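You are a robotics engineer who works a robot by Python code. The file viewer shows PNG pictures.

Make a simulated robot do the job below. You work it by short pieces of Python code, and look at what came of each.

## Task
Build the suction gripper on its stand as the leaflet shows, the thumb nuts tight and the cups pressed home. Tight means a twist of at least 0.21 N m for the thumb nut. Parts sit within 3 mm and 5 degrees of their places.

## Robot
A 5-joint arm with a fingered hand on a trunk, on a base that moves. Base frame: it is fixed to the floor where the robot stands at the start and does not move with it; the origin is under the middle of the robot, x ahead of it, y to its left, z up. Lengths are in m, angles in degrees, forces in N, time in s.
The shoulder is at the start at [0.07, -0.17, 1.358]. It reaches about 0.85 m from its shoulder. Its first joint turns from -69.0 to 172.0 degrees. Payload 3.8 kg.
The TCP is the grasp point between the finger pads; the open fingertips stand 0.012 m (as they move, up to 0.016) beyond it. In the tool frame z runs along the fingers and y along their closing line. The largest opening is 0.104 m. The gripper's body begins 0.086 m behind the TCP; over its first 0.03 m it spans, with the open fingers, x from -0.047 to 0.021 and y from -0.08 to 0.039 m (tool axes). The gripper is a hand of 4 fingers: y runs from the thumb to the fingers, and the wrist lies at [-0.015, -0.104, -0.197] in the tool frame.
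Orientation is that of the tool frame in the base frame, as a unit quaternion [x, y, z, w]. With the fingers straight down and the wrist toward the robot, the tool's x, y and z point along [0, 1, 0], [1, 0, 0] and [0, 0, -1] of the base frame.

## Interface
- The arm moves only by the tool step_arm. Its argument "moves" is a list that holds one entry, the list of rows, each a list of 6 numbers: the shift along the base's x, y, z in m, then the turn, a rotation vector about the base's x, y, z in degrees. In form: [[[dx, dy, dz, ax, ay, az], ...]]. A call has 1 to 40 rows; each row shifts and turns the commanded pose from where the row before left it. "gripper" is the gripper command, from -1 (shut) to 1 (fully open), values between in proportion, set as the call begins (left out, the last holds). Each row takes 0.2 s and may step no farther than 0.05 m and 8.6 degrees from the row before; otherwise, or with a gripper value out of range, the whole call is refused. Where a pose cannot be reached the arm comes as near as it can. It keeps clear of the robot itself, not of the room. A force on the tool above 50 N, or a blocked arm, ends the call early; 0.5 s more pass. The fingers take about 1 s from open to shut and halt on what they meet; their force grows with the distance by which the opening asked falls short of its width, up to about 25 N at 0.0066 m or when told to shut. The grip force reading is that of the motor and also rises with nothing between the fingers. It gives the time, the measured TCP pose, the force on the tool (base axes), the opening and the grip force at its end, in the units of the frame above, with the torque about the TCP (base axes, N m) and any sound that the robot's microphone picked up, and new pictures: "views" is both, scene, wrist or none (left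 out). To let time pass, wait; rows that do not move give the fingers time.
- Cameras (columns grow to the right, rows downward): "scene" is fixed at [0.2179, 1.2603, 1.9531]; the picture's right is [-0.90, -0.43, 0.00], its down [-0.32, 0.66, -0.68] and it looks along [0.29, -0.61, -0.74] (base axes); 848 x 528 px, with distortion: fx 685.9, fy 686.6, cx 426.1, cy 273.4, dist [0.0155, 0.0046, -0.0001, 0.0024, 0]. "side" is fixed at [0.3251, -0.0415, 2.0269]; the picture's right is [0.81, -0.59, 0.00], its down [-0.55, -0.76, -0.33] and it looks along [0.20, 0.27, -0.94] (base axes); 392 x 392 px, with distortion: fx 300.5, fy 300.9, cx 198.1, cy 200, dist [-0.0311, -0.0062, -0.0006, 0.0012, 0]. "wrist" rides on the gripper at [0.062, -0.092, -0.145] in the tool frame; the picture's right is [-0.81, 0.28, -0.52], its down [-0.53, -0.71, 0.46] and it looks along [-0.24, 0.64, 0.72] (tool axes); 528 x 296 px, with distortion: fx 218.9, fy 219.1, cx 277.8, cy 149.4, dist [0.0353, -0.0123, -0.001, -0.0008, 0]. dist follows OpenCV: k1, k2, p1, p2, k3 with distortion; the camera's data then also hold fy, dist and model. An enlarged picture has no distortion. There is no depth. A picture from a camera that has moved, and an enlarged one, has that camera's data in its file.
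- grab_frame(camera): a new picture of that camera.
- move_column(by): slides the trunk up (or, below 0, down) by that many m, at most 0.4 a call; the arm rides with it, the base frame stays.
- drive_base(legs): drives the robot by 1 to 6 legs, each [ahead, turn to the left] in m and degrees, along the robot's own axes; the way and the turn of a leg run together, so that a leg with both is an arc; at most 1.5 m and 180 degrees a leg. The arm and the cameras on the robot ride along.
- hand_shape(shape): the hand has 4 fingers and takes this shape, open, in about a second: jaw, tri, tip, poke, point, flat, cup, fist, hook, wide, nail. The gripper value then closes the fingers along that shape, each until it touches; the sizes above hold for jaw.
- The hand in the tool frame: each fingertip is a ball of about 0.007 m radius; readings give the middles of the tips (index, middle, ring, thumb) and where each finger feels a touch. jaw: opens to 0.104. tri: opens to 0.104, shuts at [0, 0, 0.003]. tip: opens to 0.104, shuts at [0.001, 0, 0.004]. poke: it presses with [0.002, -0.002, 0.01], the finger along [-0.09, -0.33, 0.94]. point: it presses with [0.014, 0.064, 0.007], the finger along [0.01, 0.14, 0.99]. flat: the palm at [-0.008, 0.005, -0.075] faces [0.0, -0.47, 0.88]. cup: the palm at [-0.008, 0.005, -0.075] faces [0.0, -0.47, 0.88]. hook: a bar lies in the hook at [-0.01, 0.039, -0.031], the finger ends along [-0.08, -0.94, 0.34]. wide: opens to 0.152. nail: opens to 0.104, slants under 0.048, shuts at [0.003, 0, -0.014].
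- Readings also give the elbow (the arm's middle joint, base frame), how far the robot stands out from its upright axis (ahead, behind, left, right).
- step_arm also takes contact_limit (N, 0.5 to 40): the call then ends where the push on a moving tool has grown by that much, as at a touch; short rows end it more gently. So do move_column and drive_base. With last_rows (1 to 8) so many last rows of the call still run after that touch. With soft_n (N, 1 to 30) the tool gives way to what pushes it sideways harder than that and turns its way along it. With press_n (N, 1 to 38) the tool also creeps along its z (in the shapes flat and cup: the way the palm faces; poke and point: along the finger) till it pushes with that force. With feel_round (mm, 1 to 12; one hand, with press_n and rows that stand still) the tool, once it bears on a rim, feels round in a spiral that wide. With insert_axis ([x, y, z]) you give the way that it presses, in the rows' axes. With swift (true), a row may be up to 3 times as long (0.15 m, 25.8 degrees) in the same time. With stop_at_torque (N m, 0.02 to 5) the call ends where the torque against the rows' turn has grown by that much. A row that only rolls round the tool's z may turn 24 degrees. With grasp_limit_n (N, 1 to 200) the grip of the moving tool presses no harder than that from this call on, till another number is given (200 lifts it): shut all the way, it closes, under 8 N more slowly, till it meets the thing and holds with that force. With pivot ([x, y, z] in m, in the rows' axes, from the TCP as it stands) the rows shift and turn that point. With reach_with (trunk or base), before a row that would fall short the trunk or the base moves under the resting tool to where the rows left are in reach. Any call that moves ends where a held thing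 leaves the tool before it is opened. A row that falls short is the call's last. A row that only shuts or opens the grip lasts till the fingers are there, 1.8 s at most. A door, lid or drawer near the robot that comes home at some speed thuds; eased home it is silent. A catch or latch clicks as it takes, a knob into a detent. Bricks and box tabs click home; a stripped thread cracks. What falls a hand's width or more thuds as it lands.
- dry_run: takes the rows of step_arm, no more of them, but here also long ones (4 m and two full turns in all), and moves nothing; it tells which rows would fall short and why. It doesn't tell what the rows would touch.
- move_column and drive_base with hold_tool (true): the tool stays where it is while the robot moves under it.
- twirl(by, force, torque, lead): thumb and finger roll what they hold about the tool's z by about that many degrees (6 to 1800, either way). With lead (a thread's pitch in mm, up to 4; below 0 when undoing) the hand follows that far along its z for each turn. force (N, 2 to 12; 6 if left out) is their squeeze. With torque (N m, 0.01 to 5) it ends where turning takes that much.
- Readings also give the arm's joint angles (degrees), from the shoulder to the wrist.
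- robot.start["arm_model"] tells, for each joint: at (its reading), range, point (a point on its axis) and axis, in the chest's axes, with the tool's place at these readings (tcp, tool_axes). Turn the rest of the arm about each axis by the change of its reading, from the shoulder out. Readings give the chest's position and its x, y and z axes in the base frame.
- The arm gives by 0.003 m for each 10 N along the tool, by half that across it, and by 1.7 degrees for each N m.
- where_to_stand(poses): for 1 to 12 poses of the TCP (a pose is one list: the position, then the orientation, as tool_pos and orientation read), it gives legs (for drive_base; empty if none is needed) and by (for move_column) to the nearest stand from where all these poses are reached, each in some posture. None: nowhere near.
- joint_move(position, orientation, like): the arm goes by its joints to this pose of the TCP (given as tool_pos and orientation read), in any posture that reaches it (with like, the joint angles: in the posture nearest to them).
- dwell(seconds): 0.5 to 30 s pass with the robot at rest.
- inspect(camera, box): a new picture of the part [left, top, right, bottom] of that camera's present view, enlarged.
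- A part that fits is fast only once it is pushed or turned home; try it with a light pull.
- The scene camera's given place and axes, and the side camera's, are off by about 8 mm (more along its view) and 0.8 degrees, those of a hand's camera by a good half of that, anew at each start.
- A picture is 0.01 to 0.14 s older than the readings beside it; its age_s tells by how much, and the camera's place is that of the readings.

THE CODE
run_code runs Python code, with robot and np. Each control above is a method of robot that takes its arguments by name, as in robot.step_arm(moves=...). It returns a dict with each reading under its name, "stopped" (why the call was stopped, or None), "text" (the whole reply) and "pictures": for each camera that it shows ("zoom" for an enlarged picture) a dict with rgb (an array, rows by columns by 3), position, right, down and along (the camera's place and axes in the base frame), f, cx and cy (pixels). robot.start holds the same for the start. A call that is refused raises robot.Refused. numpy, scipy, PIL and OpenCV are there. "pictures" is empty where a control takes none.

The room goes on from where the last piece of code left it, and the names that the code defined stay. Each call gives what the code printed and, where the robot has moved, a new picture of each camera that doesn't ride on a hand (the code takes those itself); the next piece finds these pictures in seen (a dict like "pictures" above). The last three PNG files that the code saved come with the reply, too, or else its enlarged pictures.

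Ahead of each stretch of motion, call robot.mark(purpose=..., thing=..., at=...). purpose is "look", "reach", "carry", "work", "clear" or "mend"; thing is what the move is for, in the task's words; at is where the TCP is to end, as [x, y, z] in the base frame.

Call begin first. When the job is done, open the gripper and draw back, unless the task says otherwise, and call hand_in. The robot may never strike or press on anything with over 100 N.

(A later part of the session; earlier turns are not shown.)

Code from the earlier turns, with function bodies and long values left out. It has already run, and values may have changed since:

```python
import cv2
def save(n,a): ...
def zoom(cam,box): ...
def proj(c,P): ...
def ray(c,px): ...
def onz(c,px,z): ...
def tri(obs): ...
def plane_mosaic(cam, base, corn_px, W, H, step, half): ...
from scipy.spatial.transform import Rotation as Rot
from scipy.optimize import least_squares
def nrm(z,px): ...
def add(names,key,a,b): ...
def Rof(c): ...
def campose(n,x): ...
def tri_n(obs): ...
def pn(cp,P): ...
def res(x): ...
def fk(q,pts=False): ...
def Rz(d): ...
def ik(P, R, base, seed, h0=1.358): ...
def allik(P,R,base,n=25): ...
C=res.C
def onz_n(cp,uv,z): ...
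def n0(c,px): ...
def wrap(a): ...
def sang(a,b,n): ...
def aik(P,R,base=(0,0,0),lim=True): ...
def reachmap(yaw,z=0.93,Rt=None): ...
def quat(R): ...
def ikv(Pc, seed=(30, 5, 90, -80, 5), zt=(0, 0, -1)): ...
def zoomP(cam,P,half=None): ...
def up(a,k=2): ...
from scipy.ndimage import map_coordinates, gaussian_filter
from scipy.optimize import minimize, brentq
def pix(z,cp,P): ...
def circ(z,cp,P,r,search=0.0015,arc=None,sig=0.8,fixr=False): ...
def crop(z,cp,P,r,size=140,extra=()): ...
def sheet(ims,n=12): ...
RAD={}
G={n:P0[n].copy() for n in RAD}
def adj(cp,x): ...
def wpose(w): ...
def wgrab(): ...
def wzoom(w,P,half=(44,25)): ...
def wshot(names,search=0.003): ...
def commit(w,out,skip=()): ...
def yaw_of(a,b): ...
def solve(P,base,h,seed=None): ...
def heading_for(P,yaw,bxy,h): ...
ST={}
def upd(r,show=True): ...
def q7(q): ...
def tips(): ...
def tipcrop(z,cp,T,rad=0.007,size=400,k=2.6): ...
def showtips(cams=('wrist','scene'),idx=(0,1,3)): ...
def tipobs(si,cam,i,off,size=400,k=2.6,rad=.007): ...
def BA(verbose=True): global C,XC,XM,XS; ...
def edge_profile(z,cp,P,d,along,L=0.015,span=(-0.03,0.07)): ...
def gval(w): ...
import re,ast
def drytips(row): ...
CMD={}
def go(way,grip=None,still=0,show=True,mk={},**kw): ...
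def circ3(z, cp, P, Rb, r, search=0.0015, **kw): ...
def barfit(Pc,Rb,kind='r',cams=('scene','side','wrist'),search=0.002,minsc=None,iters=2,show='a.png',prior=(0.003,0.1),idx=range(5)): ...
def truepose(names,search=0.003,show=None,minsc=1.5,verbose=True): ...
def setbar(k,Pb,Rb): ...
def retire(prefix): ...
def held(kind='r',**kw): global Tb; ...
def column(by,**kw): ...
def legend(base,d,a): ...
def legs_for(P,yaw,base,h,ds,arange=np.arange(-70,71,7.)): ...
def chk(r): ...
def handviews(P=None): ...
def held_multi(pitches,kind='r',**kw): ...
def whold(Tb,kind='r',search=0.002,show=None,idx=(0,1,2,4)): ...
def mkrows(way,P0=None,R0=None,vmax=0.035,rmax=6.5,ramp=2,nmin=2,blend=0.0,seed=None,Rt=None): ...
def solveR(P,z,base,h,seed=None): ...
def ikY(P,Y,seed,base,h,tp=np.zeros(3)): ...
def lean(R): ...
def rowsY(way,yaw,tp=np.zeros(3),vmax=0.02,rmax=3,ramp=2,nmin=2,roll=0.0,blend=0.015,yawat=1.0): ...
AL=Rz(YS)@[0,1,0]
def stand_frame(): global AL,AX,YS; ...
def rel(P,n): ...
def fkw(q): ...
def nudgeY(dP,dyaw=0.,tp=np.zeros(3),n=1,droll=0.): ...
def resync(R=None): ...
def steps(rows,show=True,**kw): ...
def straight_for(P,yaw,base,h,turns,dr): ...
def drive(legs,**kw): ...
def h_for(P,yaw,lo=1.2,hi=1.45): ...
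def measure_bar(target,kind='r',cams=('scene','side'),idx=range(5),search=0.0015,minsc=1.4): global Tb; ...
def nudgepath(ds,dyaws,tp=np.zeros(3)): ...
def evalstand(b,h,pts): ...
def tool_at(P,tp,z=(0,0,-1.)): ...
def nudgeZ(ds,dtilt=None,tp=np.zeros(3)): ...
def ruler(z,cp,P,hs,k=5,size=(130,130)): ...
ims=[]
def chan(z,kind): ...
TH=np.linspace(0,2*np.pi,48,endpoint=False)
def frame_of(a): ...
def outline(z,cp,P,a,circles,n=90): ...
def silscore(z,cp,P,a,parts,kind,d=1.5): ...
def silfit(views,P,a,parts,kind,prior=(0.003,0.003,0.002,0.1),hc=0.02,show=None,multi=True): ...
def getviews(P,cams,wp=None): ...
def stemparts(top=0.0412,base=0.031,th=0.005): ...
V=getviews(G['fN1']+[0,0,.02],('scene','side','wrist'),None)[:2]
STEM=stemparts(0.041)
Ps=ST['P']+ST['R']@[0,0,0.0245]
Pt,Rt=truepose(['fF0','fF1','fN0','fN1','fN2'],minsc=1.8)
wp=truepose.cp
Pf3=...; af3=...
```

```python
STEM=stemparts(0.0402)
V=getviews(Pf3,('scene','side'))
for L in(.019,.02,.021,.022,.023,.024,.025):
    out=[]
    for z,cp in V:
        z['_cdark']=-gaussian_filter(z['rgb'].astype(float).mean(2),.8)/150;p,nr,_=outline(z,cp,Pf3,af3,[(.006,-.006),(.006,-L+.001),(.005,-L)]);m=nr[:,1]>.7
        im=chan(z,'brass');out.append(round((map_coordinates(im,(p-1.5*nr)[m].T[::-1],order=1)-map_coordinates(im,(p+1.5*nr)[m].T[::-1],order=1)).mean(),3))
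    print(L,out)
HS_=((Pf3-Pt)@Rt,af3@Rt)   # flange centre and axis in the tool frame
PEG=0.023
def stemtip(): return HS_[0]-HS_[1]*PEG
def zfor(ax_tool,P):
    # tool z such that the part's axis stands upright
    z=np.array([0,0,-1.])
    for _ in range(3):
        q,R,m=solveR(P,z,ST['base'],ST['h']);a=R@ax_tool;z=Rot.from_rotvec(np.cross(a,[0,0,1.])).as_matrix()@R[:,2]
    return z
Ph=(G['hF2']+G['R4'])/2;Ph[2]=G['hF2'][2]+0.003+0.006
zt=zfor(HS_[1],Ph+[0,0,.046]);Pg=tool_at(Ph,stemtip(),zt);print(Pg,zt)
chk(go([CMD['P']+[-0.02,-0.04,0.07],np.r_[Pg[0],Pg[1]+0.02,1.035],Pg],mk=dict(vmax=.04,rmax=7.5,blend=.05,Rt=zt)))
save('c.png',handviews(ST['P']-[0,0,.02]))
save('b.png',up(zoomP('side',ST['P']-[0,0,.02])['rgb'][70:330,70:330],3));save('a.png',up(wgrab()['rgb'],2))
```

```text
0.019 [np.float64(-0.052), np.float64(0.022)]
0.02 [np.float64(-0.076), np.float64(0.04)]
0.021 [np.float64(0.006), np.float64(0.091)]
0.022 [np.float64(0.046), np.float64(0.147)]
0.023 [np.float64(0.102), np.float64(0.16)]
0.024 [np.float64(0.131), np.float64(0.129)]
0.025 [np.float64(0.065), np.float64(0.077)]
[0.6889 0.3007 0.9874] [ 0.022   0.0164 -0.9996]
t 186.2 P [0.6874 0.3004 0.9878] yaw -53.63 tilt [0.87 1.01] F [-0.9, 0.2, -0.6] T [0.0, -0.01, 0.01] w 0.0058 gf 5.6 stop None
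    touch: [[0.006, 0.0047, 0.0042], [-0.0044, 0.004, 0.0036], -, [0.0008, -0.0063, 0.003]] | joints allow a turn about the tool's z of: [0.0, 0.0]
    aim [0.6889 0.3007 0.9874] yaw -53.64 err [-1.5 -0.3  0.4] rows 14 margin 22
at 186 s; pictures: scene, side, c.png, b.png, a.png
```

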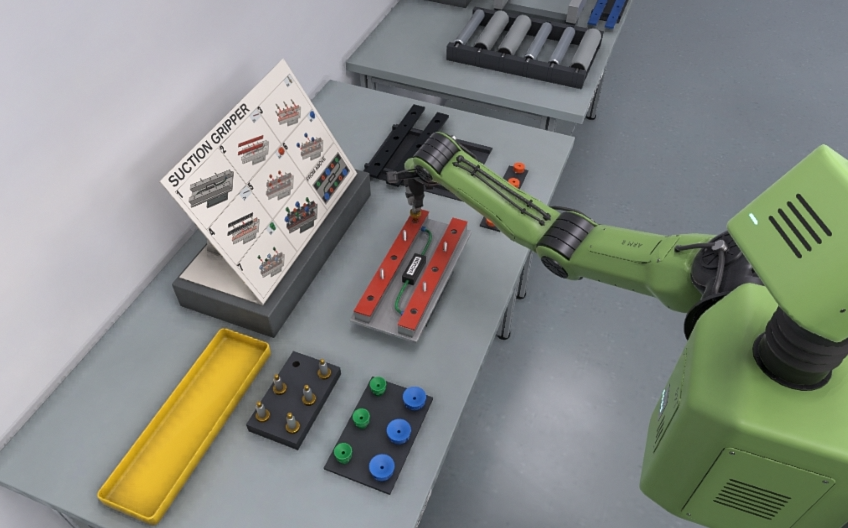

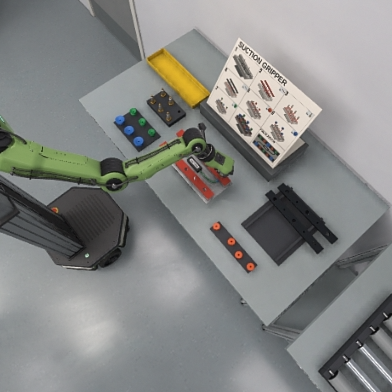

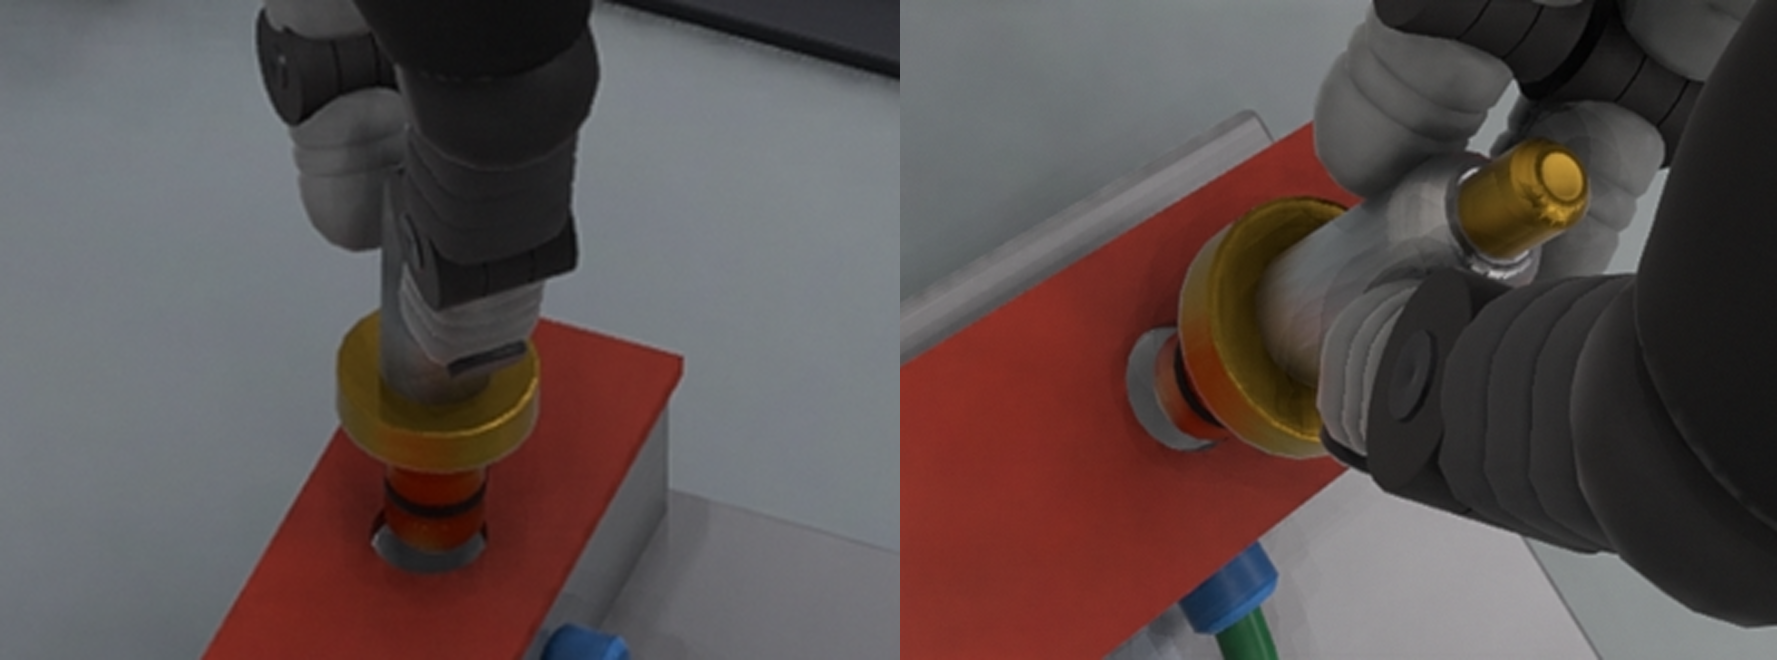

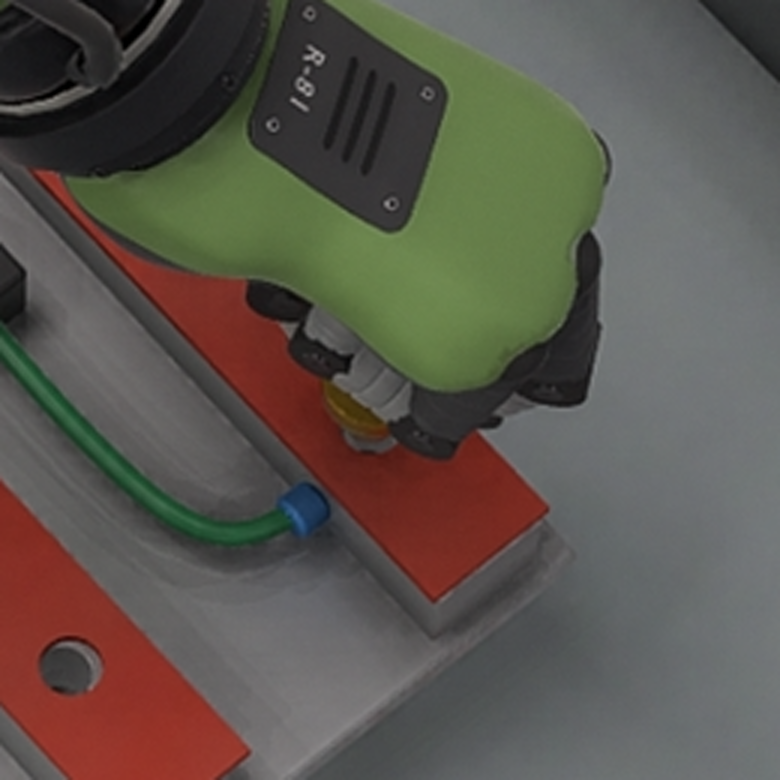

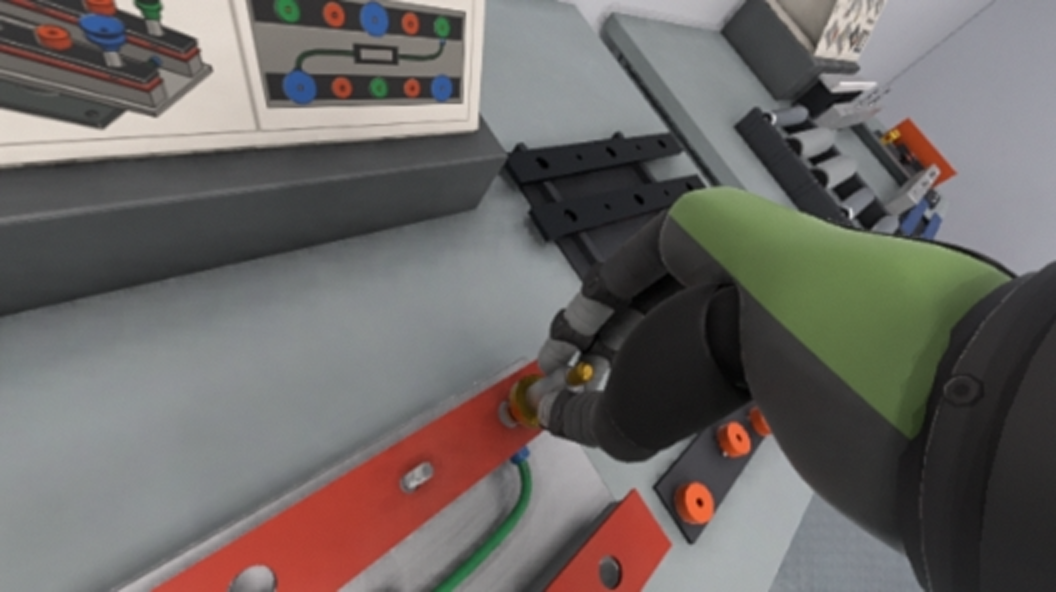

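```python
def chan(z,kind):
    key='_c'+kind
    if key not in z:
        a=gaussian_filter(z['rgb'].astype(float),(0.8,0.8,0));R_,G_,B_=a[...,0],a[...,1],a[...,2];s=a.sum(2)+25
        z[key]={'brass':1.5*(G_-B_)/s,'orange':(R_-G_)/s,'blue':(B_-R_)/s,'green':2*(G_-R_)/s}[kind]
    return z[key]
def remeasure_gaskets():
    for k,hn in(('R','hF'),('Q','hN')):
        for i,j in((0,0),(2,1),(4,2)):
            n=k+str(i);P=G[n].copy();P[2]=G[hn+'1'][2]+0.003;z=zoomP('scene',P);c,r_,sc=circ(z,C['scene'],P,RAD[n],search=0.0015)
            if sc>1.6 and abs(r_-RAD[n])<0.0002:G[n]=c;print(n,rel(c,hn+str(j))[:2],end='; ')
    print()
remeasure_gaskets()
REF=['R0','R2','R4','Q0','Q2','Q4','n0','n1','n2','n3','kN0','kN2','kN4','kF0','kF2','kF4']
def stem_in_hand(Pt,Rt,wp,cams=('wrist','scene'),show='b.png'):
    global HS_
    Ps=Pt+Rt@HS_[0]
    Pf_,af=silfit(getviews(Ps+[0,0,.018],cams,wp),Ps,Rt@HS_[1],STEM,'brass',prior=(0.0002,0.0002,0.001,0.05),hc=HS_[0][2]-0.0035,show=show)
    HS_=((Pf_-Pt)@Rt,af@Rt);print('   flange in tool',(HS_[0]*1e3).round(1),'tilt in tool',np.degrees(HS_[1])[:2].round(1),'tilt world',np.degrees(af)[:2].round(1),silfit.sc)
    return Pf_,af
Pt,Rt=truepose([n for n in REF if n!='R4'],show='a.png');wp=truepose.cp
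H0=HS_
Pf_,af=stem_in_hand(Pt,Rt,wp,('wrist',),'c.png');print('tip',rel(Pf_-af*PEG,'hF2'))
HS_=H0
Pf_,af=stem_in_hand(Pt,Rt,wp);print('tip',rel(Pf_-af*PEG,'hF2'))
```

```text
R0 [-1.4  0.7]; R2 [-0.7  0.6]; Q0 [-0.9 -0.8]; Q2 [ 0.5 -0.9]; Q4 [ 1.9 -0.8]; 
true [0.6867 0.3027 0.9872] d(mm) [-0.7  2.3 -0.6] drot [ 0.05  0.05 -0.1 ] n 8 rms 0.7 true-cmd [-2.2  2.  -0.2]
   flange in tool [ 1.   0.9 21.8] tilt in tool [ 1.  -1.2] tilt world [-0.7  0.5] [np.float64(0.76)]
tip [-1.3  1.8  9.8]
   flange in tool [ 0.7  1.2 22.5] tilt in tool [ 1.  -0.8] tilt world [-0.5  0.2] [np.float64(0.76), np.float64(0.34)]
tip [-1.4  1.6  9.1]
at 186 s; pictures: a.png, c.png, b.png
```

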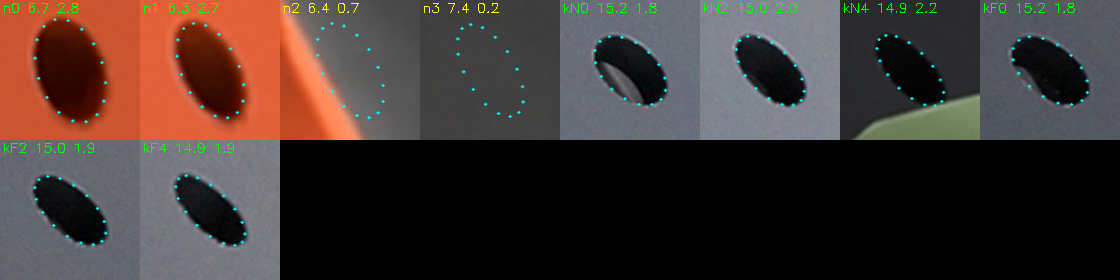

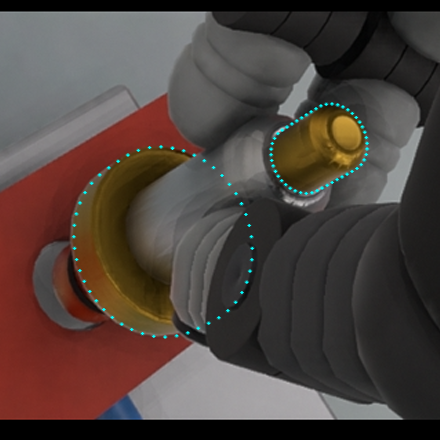

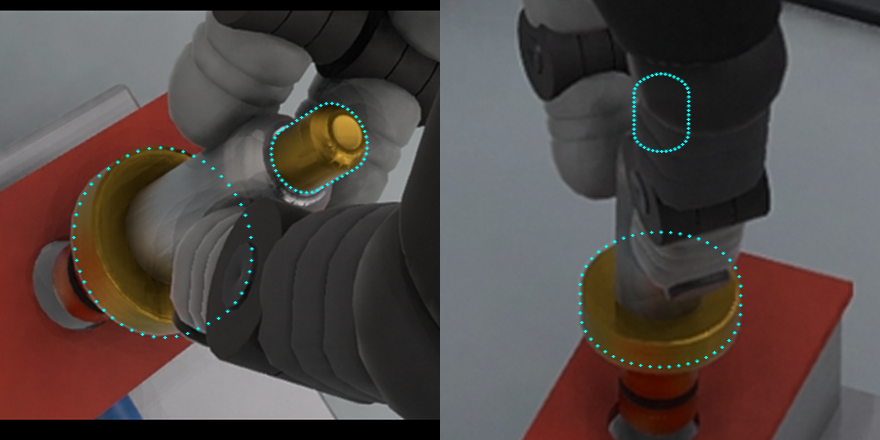

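```python
def insert_rows(dxy,depth,tp,dtilt=None,lead=(0.001,0.003),step=0.004):
    zs=list(lead)
    while zs[-1]<depth-1e-6: zs.append(min(depth,zs[-1]+step))
    return nudgeZ([dxy*min(1,(i+1)/2)+np.array([0,0,-z]) for i,z in enumerate(zs)],dtilt,tp)
tip=Pf_-af*PEG;tgt=G['hF2']+AL*0.0002
dxy=(tgt-tip)*[1,1,0];z0=ST['P'][2]
r=steps(insert_rows(dxy,tip[2]-G['hF2'][2]+0.015+0.001,stemtip()),contact_limit=4)
print('went down',z0-ST['P'][2],ST['fingertips'])
Pt,Rt=truepose([n for n in REF if n!='R4']);wp=truepose.cp
Pf_,af=stem_in_hand(Pt,Rt,wp);print('flange',rel(Pf_,'hF2'))
save('c.png',handviews(ST['P']-[0,0,.02]))
```

```text
t 188.3 P [0.6902 0.2992 0.9643] yaw -52.80 tilt [1.27 0.91] F [1.1, -1.2, 3.0] T [-0.04, 0.02, 0.0] w 0.0048 gf 7.2 stop None
    touch: [[0.005, 0.0043, 0.0036], [-0.004, 0.0037, 0.0068], -, [0.0016, -0.0067, 0.0032]] | joints allow a turn about the tool's z of: [0.0, 0.0]
went down 0.023499999999999965 [[0.0085, 0.0096, 0.0037], [-0.0084, 0.0072, 0.0042], [-0.0252, -0.0045, -0.0655], [0.0, -0.013, 0.0029]]
true [0.6891 0.3008 0.9645] d(mm) [-1.1  1.6  0.2] drot [ 0.1   0.11 -0.05] n 8 rms 0.6 true-cmd [-1.3  1.4  2.2]
   flange in tool [ 0.4  0.7 23.3] tilt in tool [ 1.4 -0.3] tilt world [-0.2  0.1] [np.float64(0.79), np.float64(0.33)]
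flange [ 0.2 -0.2  8.6]
at 188 s; pictures: scene, side, b.png, c.png
```

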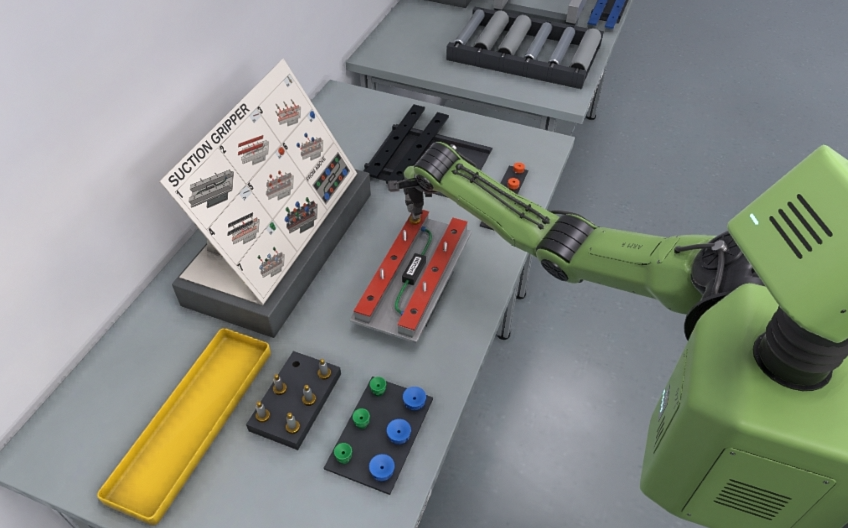

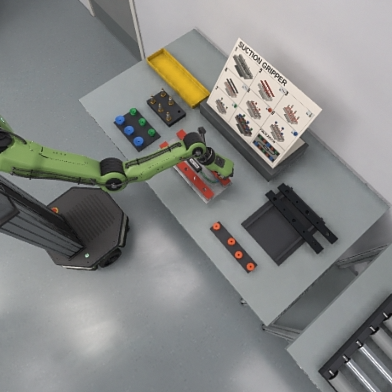

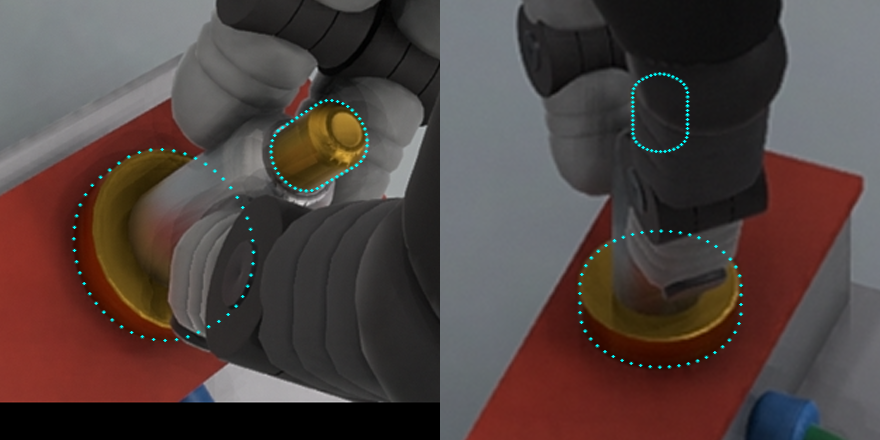

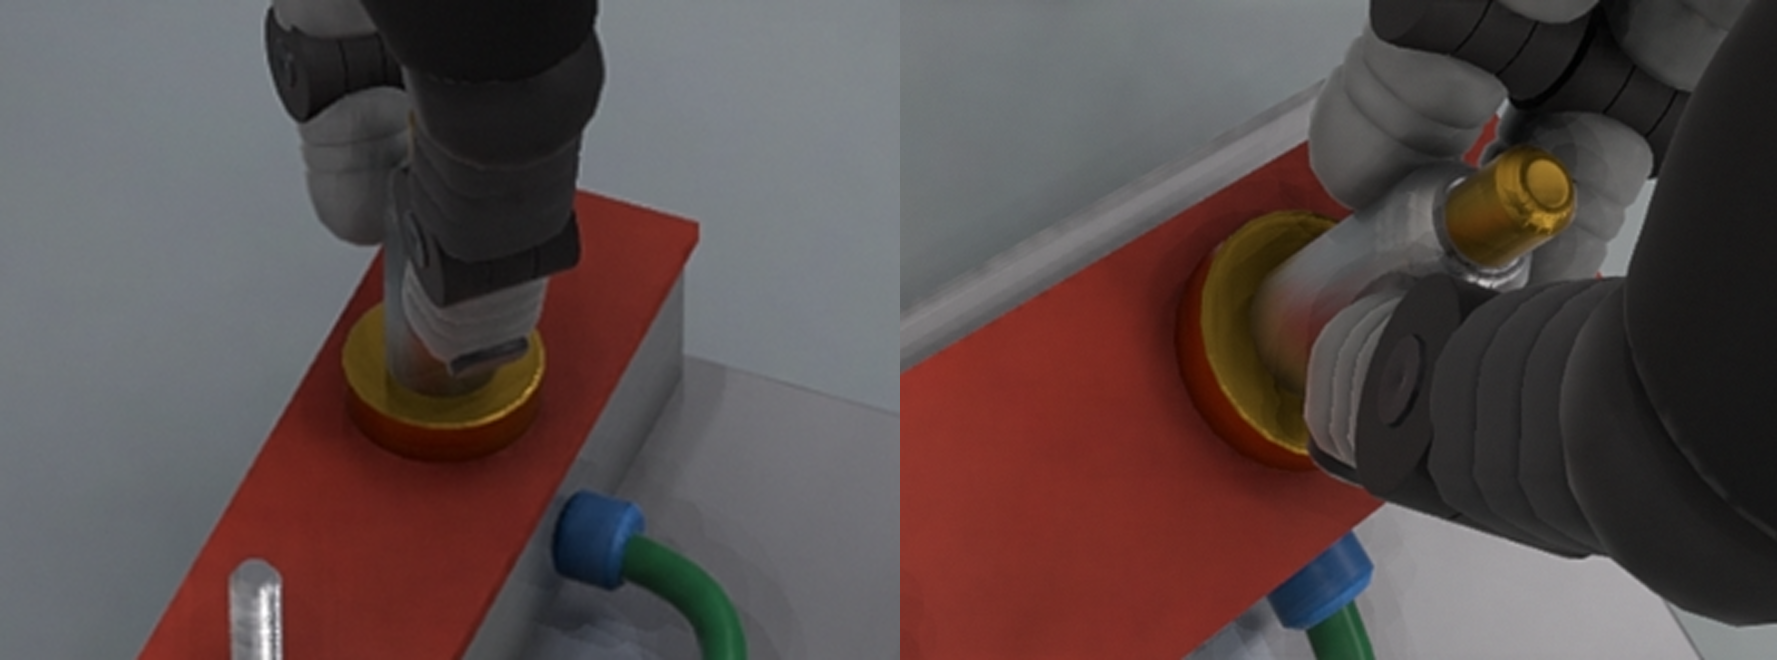

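```python
TPS=np.array([0.0004,0.0005,0.0235]);LEFT=['fF0','fF1','fN0','fN1','fN2']
def leave_and_reach(Pg,thing,grip,zsafe,zhover,rise=0.04,show=True):
    robot.mark(purpose='clear',thing=thing[0],at=(CMD['P']+[0,0,rise]).tolist())
    chk(steps([[0]*6],gripper=gval(grip),show=show))
    robot.mark(purpose='reach',thing=thing[1],at=Pg.tolist())
    P=CMD['P'];d=(Pg-P)*[1,1,0];d/=np.linalg.norm(d)
    return chk(go([np.r_[P[:2],max(zsafe,P[2]+rise)],np.r_[(Pg-d*0.12)[:2],max(zsafe-0.01,zhover)],np.r_[Pg[:2],zhover],Pg],mk=dict(vmax=.045,rmax=8,blend=.025),show=show))
def grab_stem(n):
    Pt,Rt=truepose([k for k in LEFT if k!=n]+[n,'g0','g1','g2'],show='a.png',minsc=1.5)
    g=(G[n]-Pt)@Rt;print('flange in tool',(g*1e3).round(1))
    if np.linalg.norm((g-TPS)[:2])>0.0028: chk(steps(nudgeZ([Rt@((g-TPS)*[1,1,0])])))
    chk(steps([[0]*6],gripper=-1,grasp_limit_n=8))
    assert 0.003<ST['gripper_width']<0.012 and ST['text'].count('touch')
    LEFT.remove(n)
    return g
def carry_stem(hn,tgt,g,label):
    global HS_
    HS_=(np.array([0.0005,0.0005,g[2]-0.0005]),np.array([0.02,-0.005,-1.]));HS_=(HS_[0],HS_[1]/np.linalg.norm(HS_[1]))
    Ph=np.r_[tgt[:2],G[hn][2]+0.009];zt=zfor(HS_[1],Ph+[0,0,.046]);Pg=tool_at(Ph,stemtip(),zt)
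    robot.mark(purpose='carry',thing=label,at=(Pg-[0,0,0.024]).tolist())
    P=CMD['P'];d=(Pg-P)*[1,1,0];d/=np.linalg.norm(d)
    chk(go([P+[0,0,0.075],np.r_[(P+d*0.09)[:2],1.04],np.r_[Pg[:2],1.04],Pg],mk=dict(vmax=.04,rmax=7.5,blend=.035,Rt=zt)))
def look_stem(hn,excl=()):
    Pt,Rt=truepose([n for n in REF if n not in excl],show='a.png');wp=truepose.cp
    Pf_,af=stem_in_hand(Pt,Rt,wp);print('   tip',rel(Pf_-af*PEG,hn),'flange',rel(Pf_,hn));return Pf_,af
REF.remove('R4')
n='fF1'
leave_and_reach(tool_at(G[n],TPS),('stem 1','stem 2'),0.028,1.01,0.955)
g=grab_stem(n)
remeasure_gaskets()
tgt=G['hN2']+(G['Q4']-G['hN2'])*0.7
carry_stem('hN2',tgt,g,'stem 2, to the near rail')
Pf_,af=look_stem('hN2',('Q4',))
save('c.png',handviews(ST['P']-[0,0,.02]))
```

```text
t 189.6 P [0.6905 0.3003 0.9637] yaw -52.66 tilt [1.19 1.13] F [0.0, -0.3, -0.3] T [-0.02, 0.0, -0.03] w 0.0272 gf 0.1 stop None
    mean force: [0.0, -0.26, 0.98] | joints allow a turn about the tool's z of: [0.0, 0.0]
t 192.9 P [0.7439 0.7508 0.9057] yaw 14.86 tilt [-0.02  0.16] F [-0.4, -1.4, -0.4] T [-0.02, 0.01, 0.0] w 0.0271 gf 0.0 stop None
    joints allow a turn about the tool's z of: [0.0, 0.0]
    aim [0.7448 0.7506 0.9045] yaw 14.87 err [-0.9  0.2  1.2] rows 14 margin 17
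true [0.7424 0.7518 0.9065] d(mm) [-1.5  1.   0.8] drot [ 0.03  0.   -0.04] n 3 rms 0.7 true-cmd [-2.4  1.2  2. ]
flange in tool [-1.5  2.5 25.5]
t 194.2 P [0.7441 0.7506 0.9057] yaw 14.86 tilt [-0.02  0.16] F [0.7, -0.5, 1.0] T [0.02, 0.0, -0.04] w 0.0048 gf 5.6 stop None
    mean force: [0.18, -0.06, 0.22] | touch: [[0.0044, 0.0032, 0.0037], [-0.0056, 0.0052, 0.0047], -, [-0.0003, -0.0064, 0.0028]] | joints allow a turn about the tool's z of: [0.0, 0.0]
R0 [-1.2  0.5]; R2 [-0.7  0.6]; Q2 [ 0.5 -0.9]; Q4 [ 1.9 -0.8]; 
t 198.4 P [0.5985 0.296  0.9905] yaw -73.44 tilt [0.94 0.72] F [0.3, 0.0, -0.6] T [-0.01, -0.02, 0.01] w 0.0038 gf 6.0 stop None
    touch: [[0.004, 0.0048, 0.0037], [-0.0056, 0.0057, 0.0048], -, [-0.0006, -0.0059, 0.003]] | joints allow a turn about the tool's z of: [0.0, 0.0]
    aim [0.6005 0.2948 0.9896] yaw -73.31 err [-2.   1.2  0.9] rows 18 margin 13
true [0.5989 0.2988 0.9897] d(mm) [ 0.4  2.8 -0.8] drot [ 0.07  0.09 -0.05] n 6 rms 0.9 true-cmd [-1.6  4.   0. ]
   flange in tool [-2.8  2.6 23.5] tilt in tool [ 8.6 -5.8] tilt world [5.8 7.2] [np.float64(0.32), np.float64(0.33)]
   tip [-5.4 -1.9 10.8] flange [-2.9  0.8 33.5]
at 198 s; pictures: scene, side, a.png, b.png, c.png
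```

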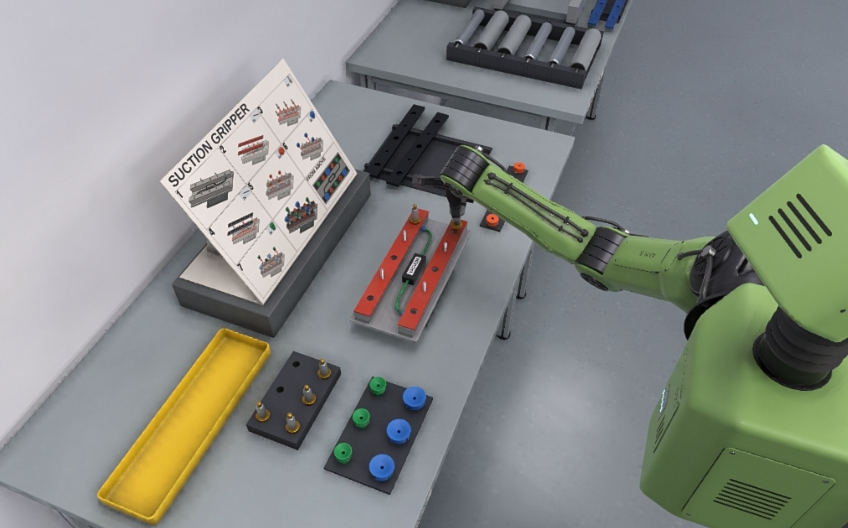

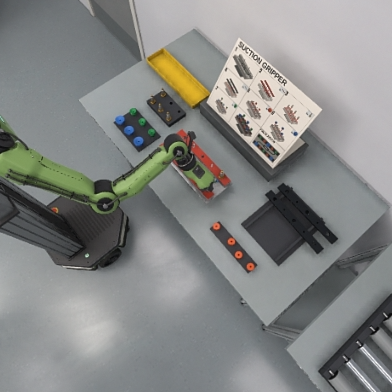

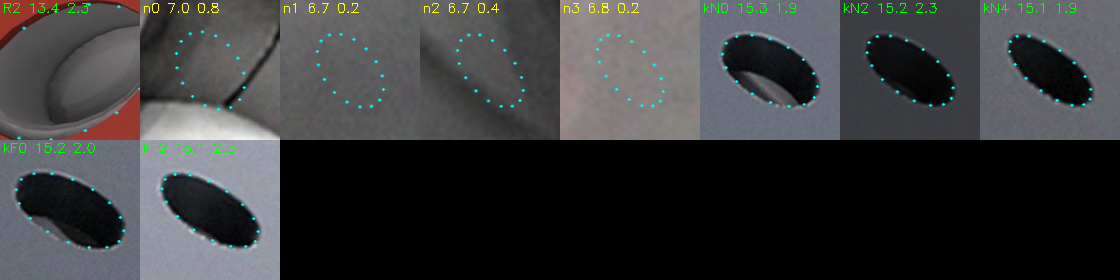

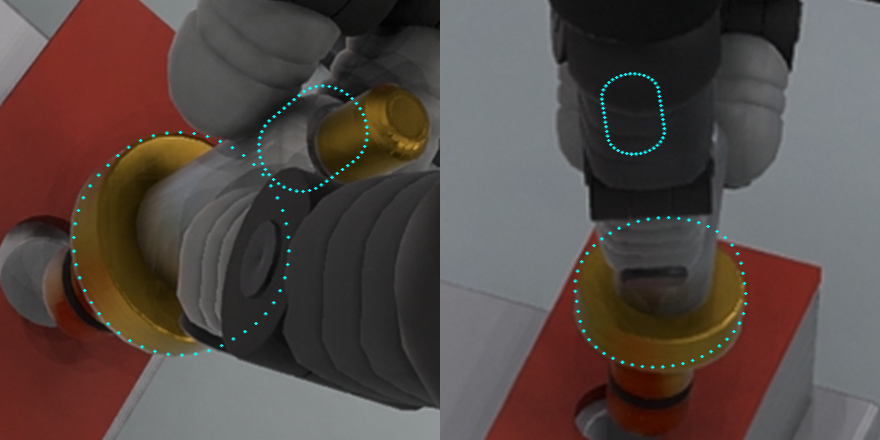

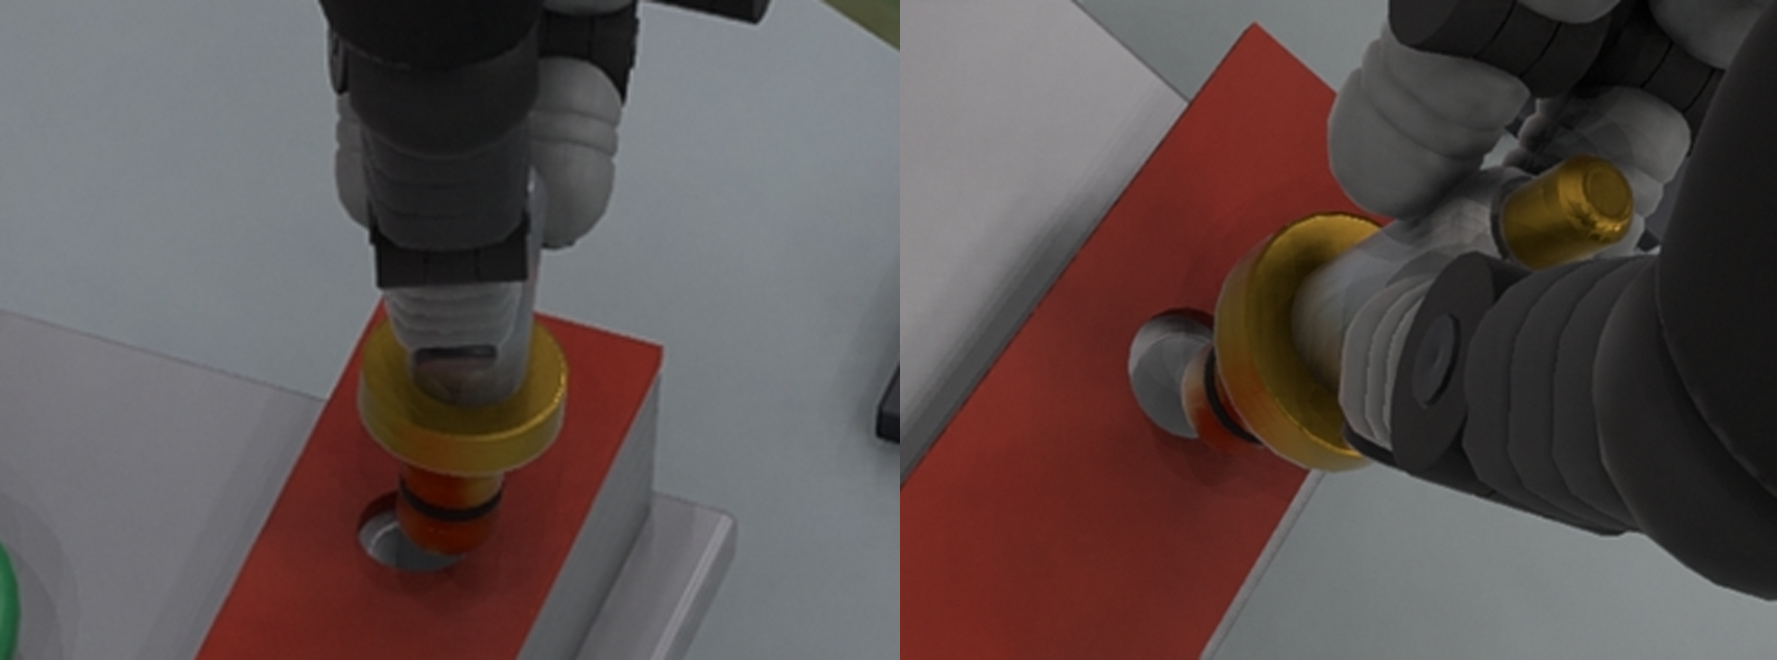

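```python
def touches():
    l=[k for k in ST['text'].split('\n') if k.startswith('touch')]
    return [] if not l else [np.array(eval(m)) for m in re.findall(r'\[[-0-9., e]+\]',l[0])]
def touch_centre(r):
    T=np.array(touches())[:,:2]
    return least_squares(lambda c:np.r_[np.linalg.norm(T-c,axis=1)-r,0.05*c],np.zeros(2)).x
def stem_in_hand(Pt,Rt,wp,cams=('wrist','scene'),show='b.png'):
    global HS_
    c=np.r_[touch_centre(0.0068),0.0035];L=HS_[0][2]-0.0035
    V=getviews(Pt+Rt@(c+[0,0,0.002]),cams,wp);cand=[]
    for tx in np.arange(-8,8.1,2):
        for ty in np.arange(-8,8.1,2):
            for dl in(-.002,0,.002):
                a=np.array([np.radians(tx),np.radians(ty),-1.]);a/=np.linalg.norm(a);P=Pt+Rt@(c-a*(L+dl))
                cand.append((silscore(V[0][0],V[0][1],P,Rt@a,STEM,'brass',6),tx,ty,dl,P,Rt@a))
    b=max(cand,key=lambda k:k[0])
    Pf_,af=silfit(V,b[4],b[5],STEM,'brass',prior=(0.0003,0.0003,0.001,0.08),hc=L+b[3],show=show)
    HS_=((Pf_-Pt)@Rt,af@Rt);print('   touch c',(c[:2]*1e3).round(1),'flange in tool',(HS_[0]*1e3).round(1),'tilt in tool',np.degrees(HS_[1])[:2].round(1),'tilt world',np.degrees(af)[:2].round(1),silfit.sc)
    return Pf_,af
HS_=(np.array([0,0,0.025]),HS_[1])
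Pf_,af=look_stem('hN2',('Q4',))
```

```text
true [0.5989 0.2988 0.9896] d(mm) [ 0.4  2.8 -0.9] drot [ 0.07  0.09 -0.05] n 6 rms 0.9 true-cmd [-1.6  4.   0. ]
   touch c [-1.3  0.7] flange in tool [-1.3 -1.4 22.6] tilt in tool [-3.  6.] tilt world [-2.1 -7.4] [np.float64(0.47), np.float64(0.1)]
   tip [-1.3  8.  11.6] flange [-2.3  5.1 34.4]
at 198 s; pictures: a.png, b.png
```

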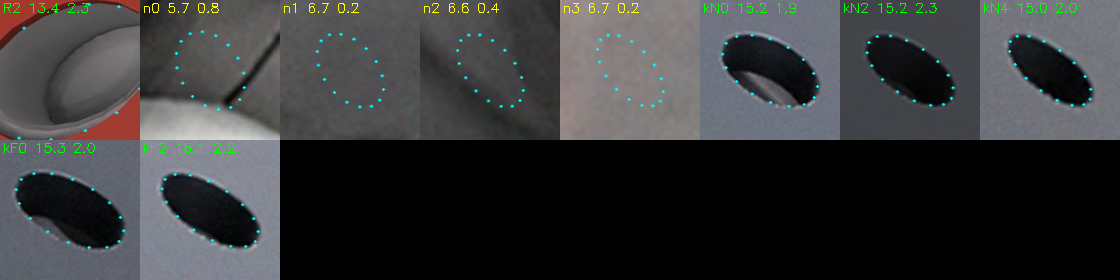

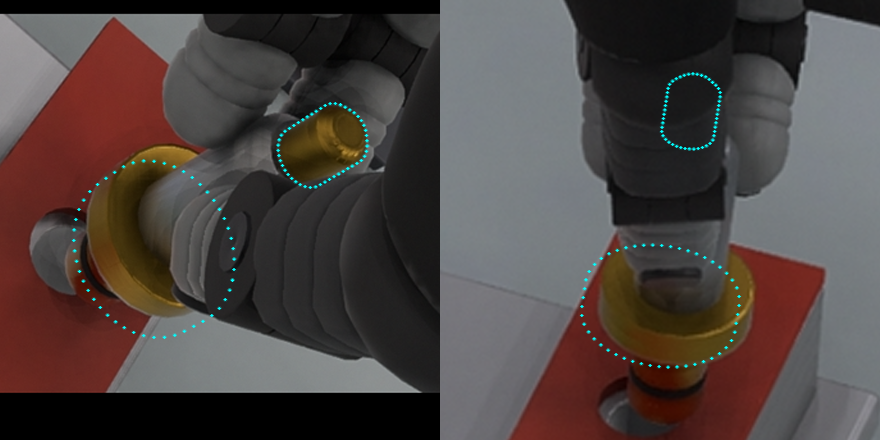

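```python
def find2d(z,cp,P,a,circles,kind,rad=0.008):
    p,nr,_=outline(z,cp,P,a,circles);im=chan(z,kind);s=z['f']/np.linalg.norm(P-cp[0]);g=np.arange(-rad*s,rad*s,2.0)
    dx,dy=[k.ravel() for k in np.meshgrid(g,g)];D=np.stack([dx,dy],1)[:,None,:]
    v=map_coordinates(im,((p-3*nr)[None]+D).reshape(-1,2).T[::-1],order=1,mode='nearest')-map_coordinates(im,((p+3*nr)[None]+D).reshape(-1,2).T[::-1],order=1,mode='nearest')
    sc=np.tanh(v/0.25).reshape(len(dx),-1).mean(1);i=np.argmax(sc);hm=np.mean([h for r,h in circles])
    return pn(cp,P+np.array(a)*hm)+np.array([dx[i],dy[i]])/z['f'],hm,sc[i]
def stem_in_hand(Pt,Rt,wp,cams=('wrist','scene'),show='b.png'):
    global HS_
    c=np.r_[touch_centre(0.0068),0.0035];L=0.019
    V=getviews(Pt+Rt@(c+[0,0,0.002]),cams,wp);z,cp=V[0]
    P0=Pt+Rt@(c+[0,0,L]);a0=-Rt[:,2];det=[find2d(z,cp,P0,a0,part,'brass') for part in STEM]
    def pose(x):
        a=np.array([x[3],x[4],-1.]);a/=np.linalg.norm(a);return Pt+Rt@(c+[x[0],x[1],0]-a*(L+x[2])),Rt@a
    def f(x):
        P,a=pose(x);return np.r_[np.ravel([(pn(cp,P+a*hm)-uv)/0.001 for uv,hm,_ in det]),x[:2]/0.0004,x[2]/0.004,x[3:]/0.05]
    x=least_squares(f,np.zeros(5),x_scale=[1e-3]*3+[.03]*2).x;P,a=pose(x)
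    Pf_,af=silfit(V,P,a,STEM,'brass',prior=(0.0003,0.0003,0.001,0.05),hc=L+x[2],show=show,multi=False)
    HS_=((Pf_-Pt)@Rt,af@Rt);print('   touch c',(c[:2]*1e3).round(1),'flange in tool',(HS_[0]*1e3).round(1),'tilt in tool',np.degrees(HS_[1])[:2].round(1),'tilt world',np.degrees(af)[:2].round(1),silfit.sc)
    return Pf_,af
Pt,Rt=truepose([n for n in REF if n not in('Q4',)]);wp=truepose.cp
Pf_,af=stem_in_hand(Pt,Rt,wp,('wrist',),'c.png');print('tip',rel(Pf_-af*PEG,'hN2'))
Pf_,af=stem_in_hand(Pt,Rt,wp);print('tip',rel(Pf_-af*PEG,'hN2'))
```

```text
true [0.5989 0.2988 0.9896] d(mm) [ 0.4  2.8 -0.9] drot [ 0.07  0.09 -0.05] n 6 rms 0.9 true-cmd [-1.6  4.   0. ]
   touch c [-1.3  0.7] flange in tool [-1.9  0.9 20.3] tilt in tool [ 0.3 -0.4] tilt world [-0.7 -0.3] [np.float64(0.69)]
tip [-2.2  2.8 13.7]
   touch c [-1.3  0.7] flange in tool [-2.5  1.7 22. ] tilt in tool [-0.4 -0.1] tilt world [-1.3 -0.8] [np.float64(0.76), np.float64(0.2)]
tip [-2.2  2.  11.9]
at 198 s; pictures: c.png, b.png
```

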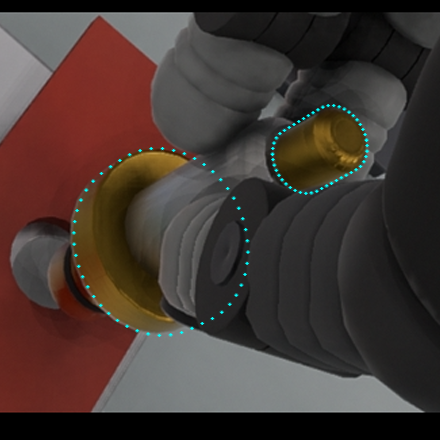

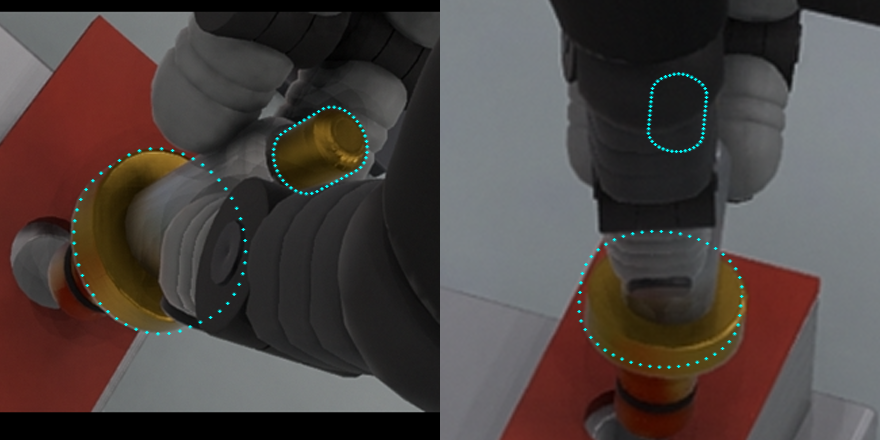

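```python
def truepose(names,search=0.004,show=None,minsc=1.5,verbose=True,near=None):
    """tool pose from the wrist picture of known holes, with the reading as a prior; near: partly hidden hole by the hand"""
    w=wgrab();obs=[];ims=[]
    for n in list(names)+([near] if near else []):
        z=wzoom(w,G[n])
        if z is None:continue
        cp=wpose(z)
        if n==near:
            d=cp[0]-G[n];az=np.degrees(np.arctan2(d[1],d[0]));P=G[n].copy()
            if obs: # start from the far features' solution
                c0=solve_()[1];uv=pn(c0,G[n]);P=onz_n(cp,uv,G[n][2])
            c,r,sc=circ(z,cp,P,RAD[n],search=0.0015 if obs else search,arc=(az-75,az+75),fixr=True);ok=sc>minsc
        else:
            c,r,sc=circ(z,cp,G[n],RAD[n],search=search);ok=sc>minsc and abs(r-RAD[n])<0.0004
        im=crop(z,cp,c,r);cv2.putText(im,'%s %.1f %.1f'%(n,r*2e3,sc),(2,12),0,.45,(0,255,0) if ok else (255,255,0));ims.append(im)
        if ok:obs.append((n,pn(cp,c),0.0004 if n==near else 0.0012))
        cp0=wpose(w)
        def pose(x):
            D=Rot.from_rotvec(x[3:]).as_matrix();return ST['P']+x[:3]+D@(cp0[0]-ST['P']),D@cp0[1]
        def solve_():
            f=lambda x:np.r_[np.ravel([(pn(pose(x),G[n])-uv)/sg for n,uv,sg in obs]),x[:3]/0.0008,x[3:]/0.002]
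            s=least_squares(f,np.zeros(6),loss='soft_l1',x_scale=1e-3);return s,pose(s.x)
    s,cp=solve_()
    if show and ims:save(show,sheet(ims,8))
    P=ST['P']+s.x[:3];R=Rot.from_rotvec(s.x[3:]).as_matrix()@ST['R']
    if verbose:print('true',P,'d(mm)',(s.x[:3]*1e3).round(1),'drot',np.degrees(s.x[3:]).round(2),'n',len(obs),'rms %.1f'%np.sqrt(np.mean(s.fun**2)),'true-cmd',((P-CMD['P'])*1e3).round(1))
    truepose.last=(w,obs);truepose.cp=cp
    return P,R
def stem_in_hand(Pt,Rt,wp,cams=('wrist','scene','side'),show='b.png'):
    global HS_
    c=np.r_[touch_centre(0.0068),0.0035];L=0.019
    V=getviews(Pt+Rt@(c+[0,0,0.008]),cams,wp)
    P0=Pt+Rt@(c+[0,0,L]);a0=-Rt[:,2];det=[];used=[]
    for cam,(z,cp) in zip(cams,V):
        for k,part in enumerate(STEM):
            uv,hm,sc=find2d(z,cp,P0,a0,part,'brass',0.006);d=np.linalg.norm(P0-cp[0])
            if sc>((0.35 if k==0 else 0.15) if cam!='wrist' else 0.1):det.append((cp,uv,hm,0.0002/d));used.append((cam,k,round(sc,2)))
    def pose(x):
        a=np.array([x[3],x[4],-1.]);a/=np.linalg.norm(a);return Pt+Rt@(c+[x[0],x[1],0]-a*(L+x[2])),Rt@a
    def f(x):
        P,a=pose(x);return np.r_[np.ravel([(pn(cp,P+a*hm)-uv)/sg for cp,uv,hm,sg in det]),x[:2]/0.0006,x[2]/0.003,x[3:]/0.05]
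    s=least_squares(f,np.zeros(5),x_scale=[1e-3]*3+[.03]*2,loss='soft_l1');x=s.x;Pf_,af=pose(x)
    ims=[]
    for z,cp in V:
        o=np.vstack([outline(z,cp,Pf_,af,k,50)[0] for k in STEM+[[(.006,-.016),(.006,-.022),(.005,-.023)]]]);cc=(o.min(0)+o.max(0))/2;k=440/(np.ptp(o,axis=0).max()*1.3)
        M=np.array([[k,0,220-k*cc[0]],[0,k,220-k*cc[1]]]);im=cv2.warpAffine(z['rgb'],M,(440,440),flags=cv2.INTER_CUBIC)
        for p in o@M[:,:2].T+M[:,2]:cv2.circle(im,(int(p[0]*16),int(p[1]*16)),14,(0,255,255),-1,cv2.LINE_AA,4)
        ims.append(im)
    if show:save(show,np.hstack(ims))
    HS_=((Pf_-Pt)@Rt,af@Rt);print('   touch c',(c[:2]*1e3).round(1),'flange in tool',(HS_[0]*1e3).round(1),'tilt in tool',np.degrees(HS_[1])[:2].round(1),'tilt world',np.degrees(af)[:2].round(1),used,'res',s.fun.round(1))
    return Pf_,af
def look_stem(hn,gn):
    Pt,Rt=truepose([n for n in REF if n!=gn],show='a.png',near=gn);wp=truepose.cp
    Pf_,af=stem_in_hand(Pt,Rt,wp);print('   tip',rel(Pf_-af*PEG,hn),'flange',rel(Pf_,hn));return Pf_,af
Pf_,af=look_stem('hN2','Q4')
```

```text
true [0.5987 0.2987 0.99  ] d(mm) [ 0.2  2.7 -0.5] drot [ 0.13  0.07 -0.04] n 7 rms 0.9 true-cmd [-1.8  3.9  0.4]
   touch c [-1.3  0.7] flange in tool [-2.7 -2.7 19.1] tilt in tool [2.5 3.9] tilt world [ 2.6 -3.9] [('wrist', 0, np.float64(0.68)), ('wrist', 1, np.float64(0.37)), ('scene', 1, np.float64(0.5)), ('side', 1, np.float64(0.28))] res [-0.  -0.1  0.6 19.1 -1.4 -0.2  4.7  0.5 -1.3 -3.9 -1.1  0.9  1.4]
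   tip [-5.2  7.6 15.3] flange [-4.3  6.  38.2]
at 198 s; pictures: a.png, b.png
```

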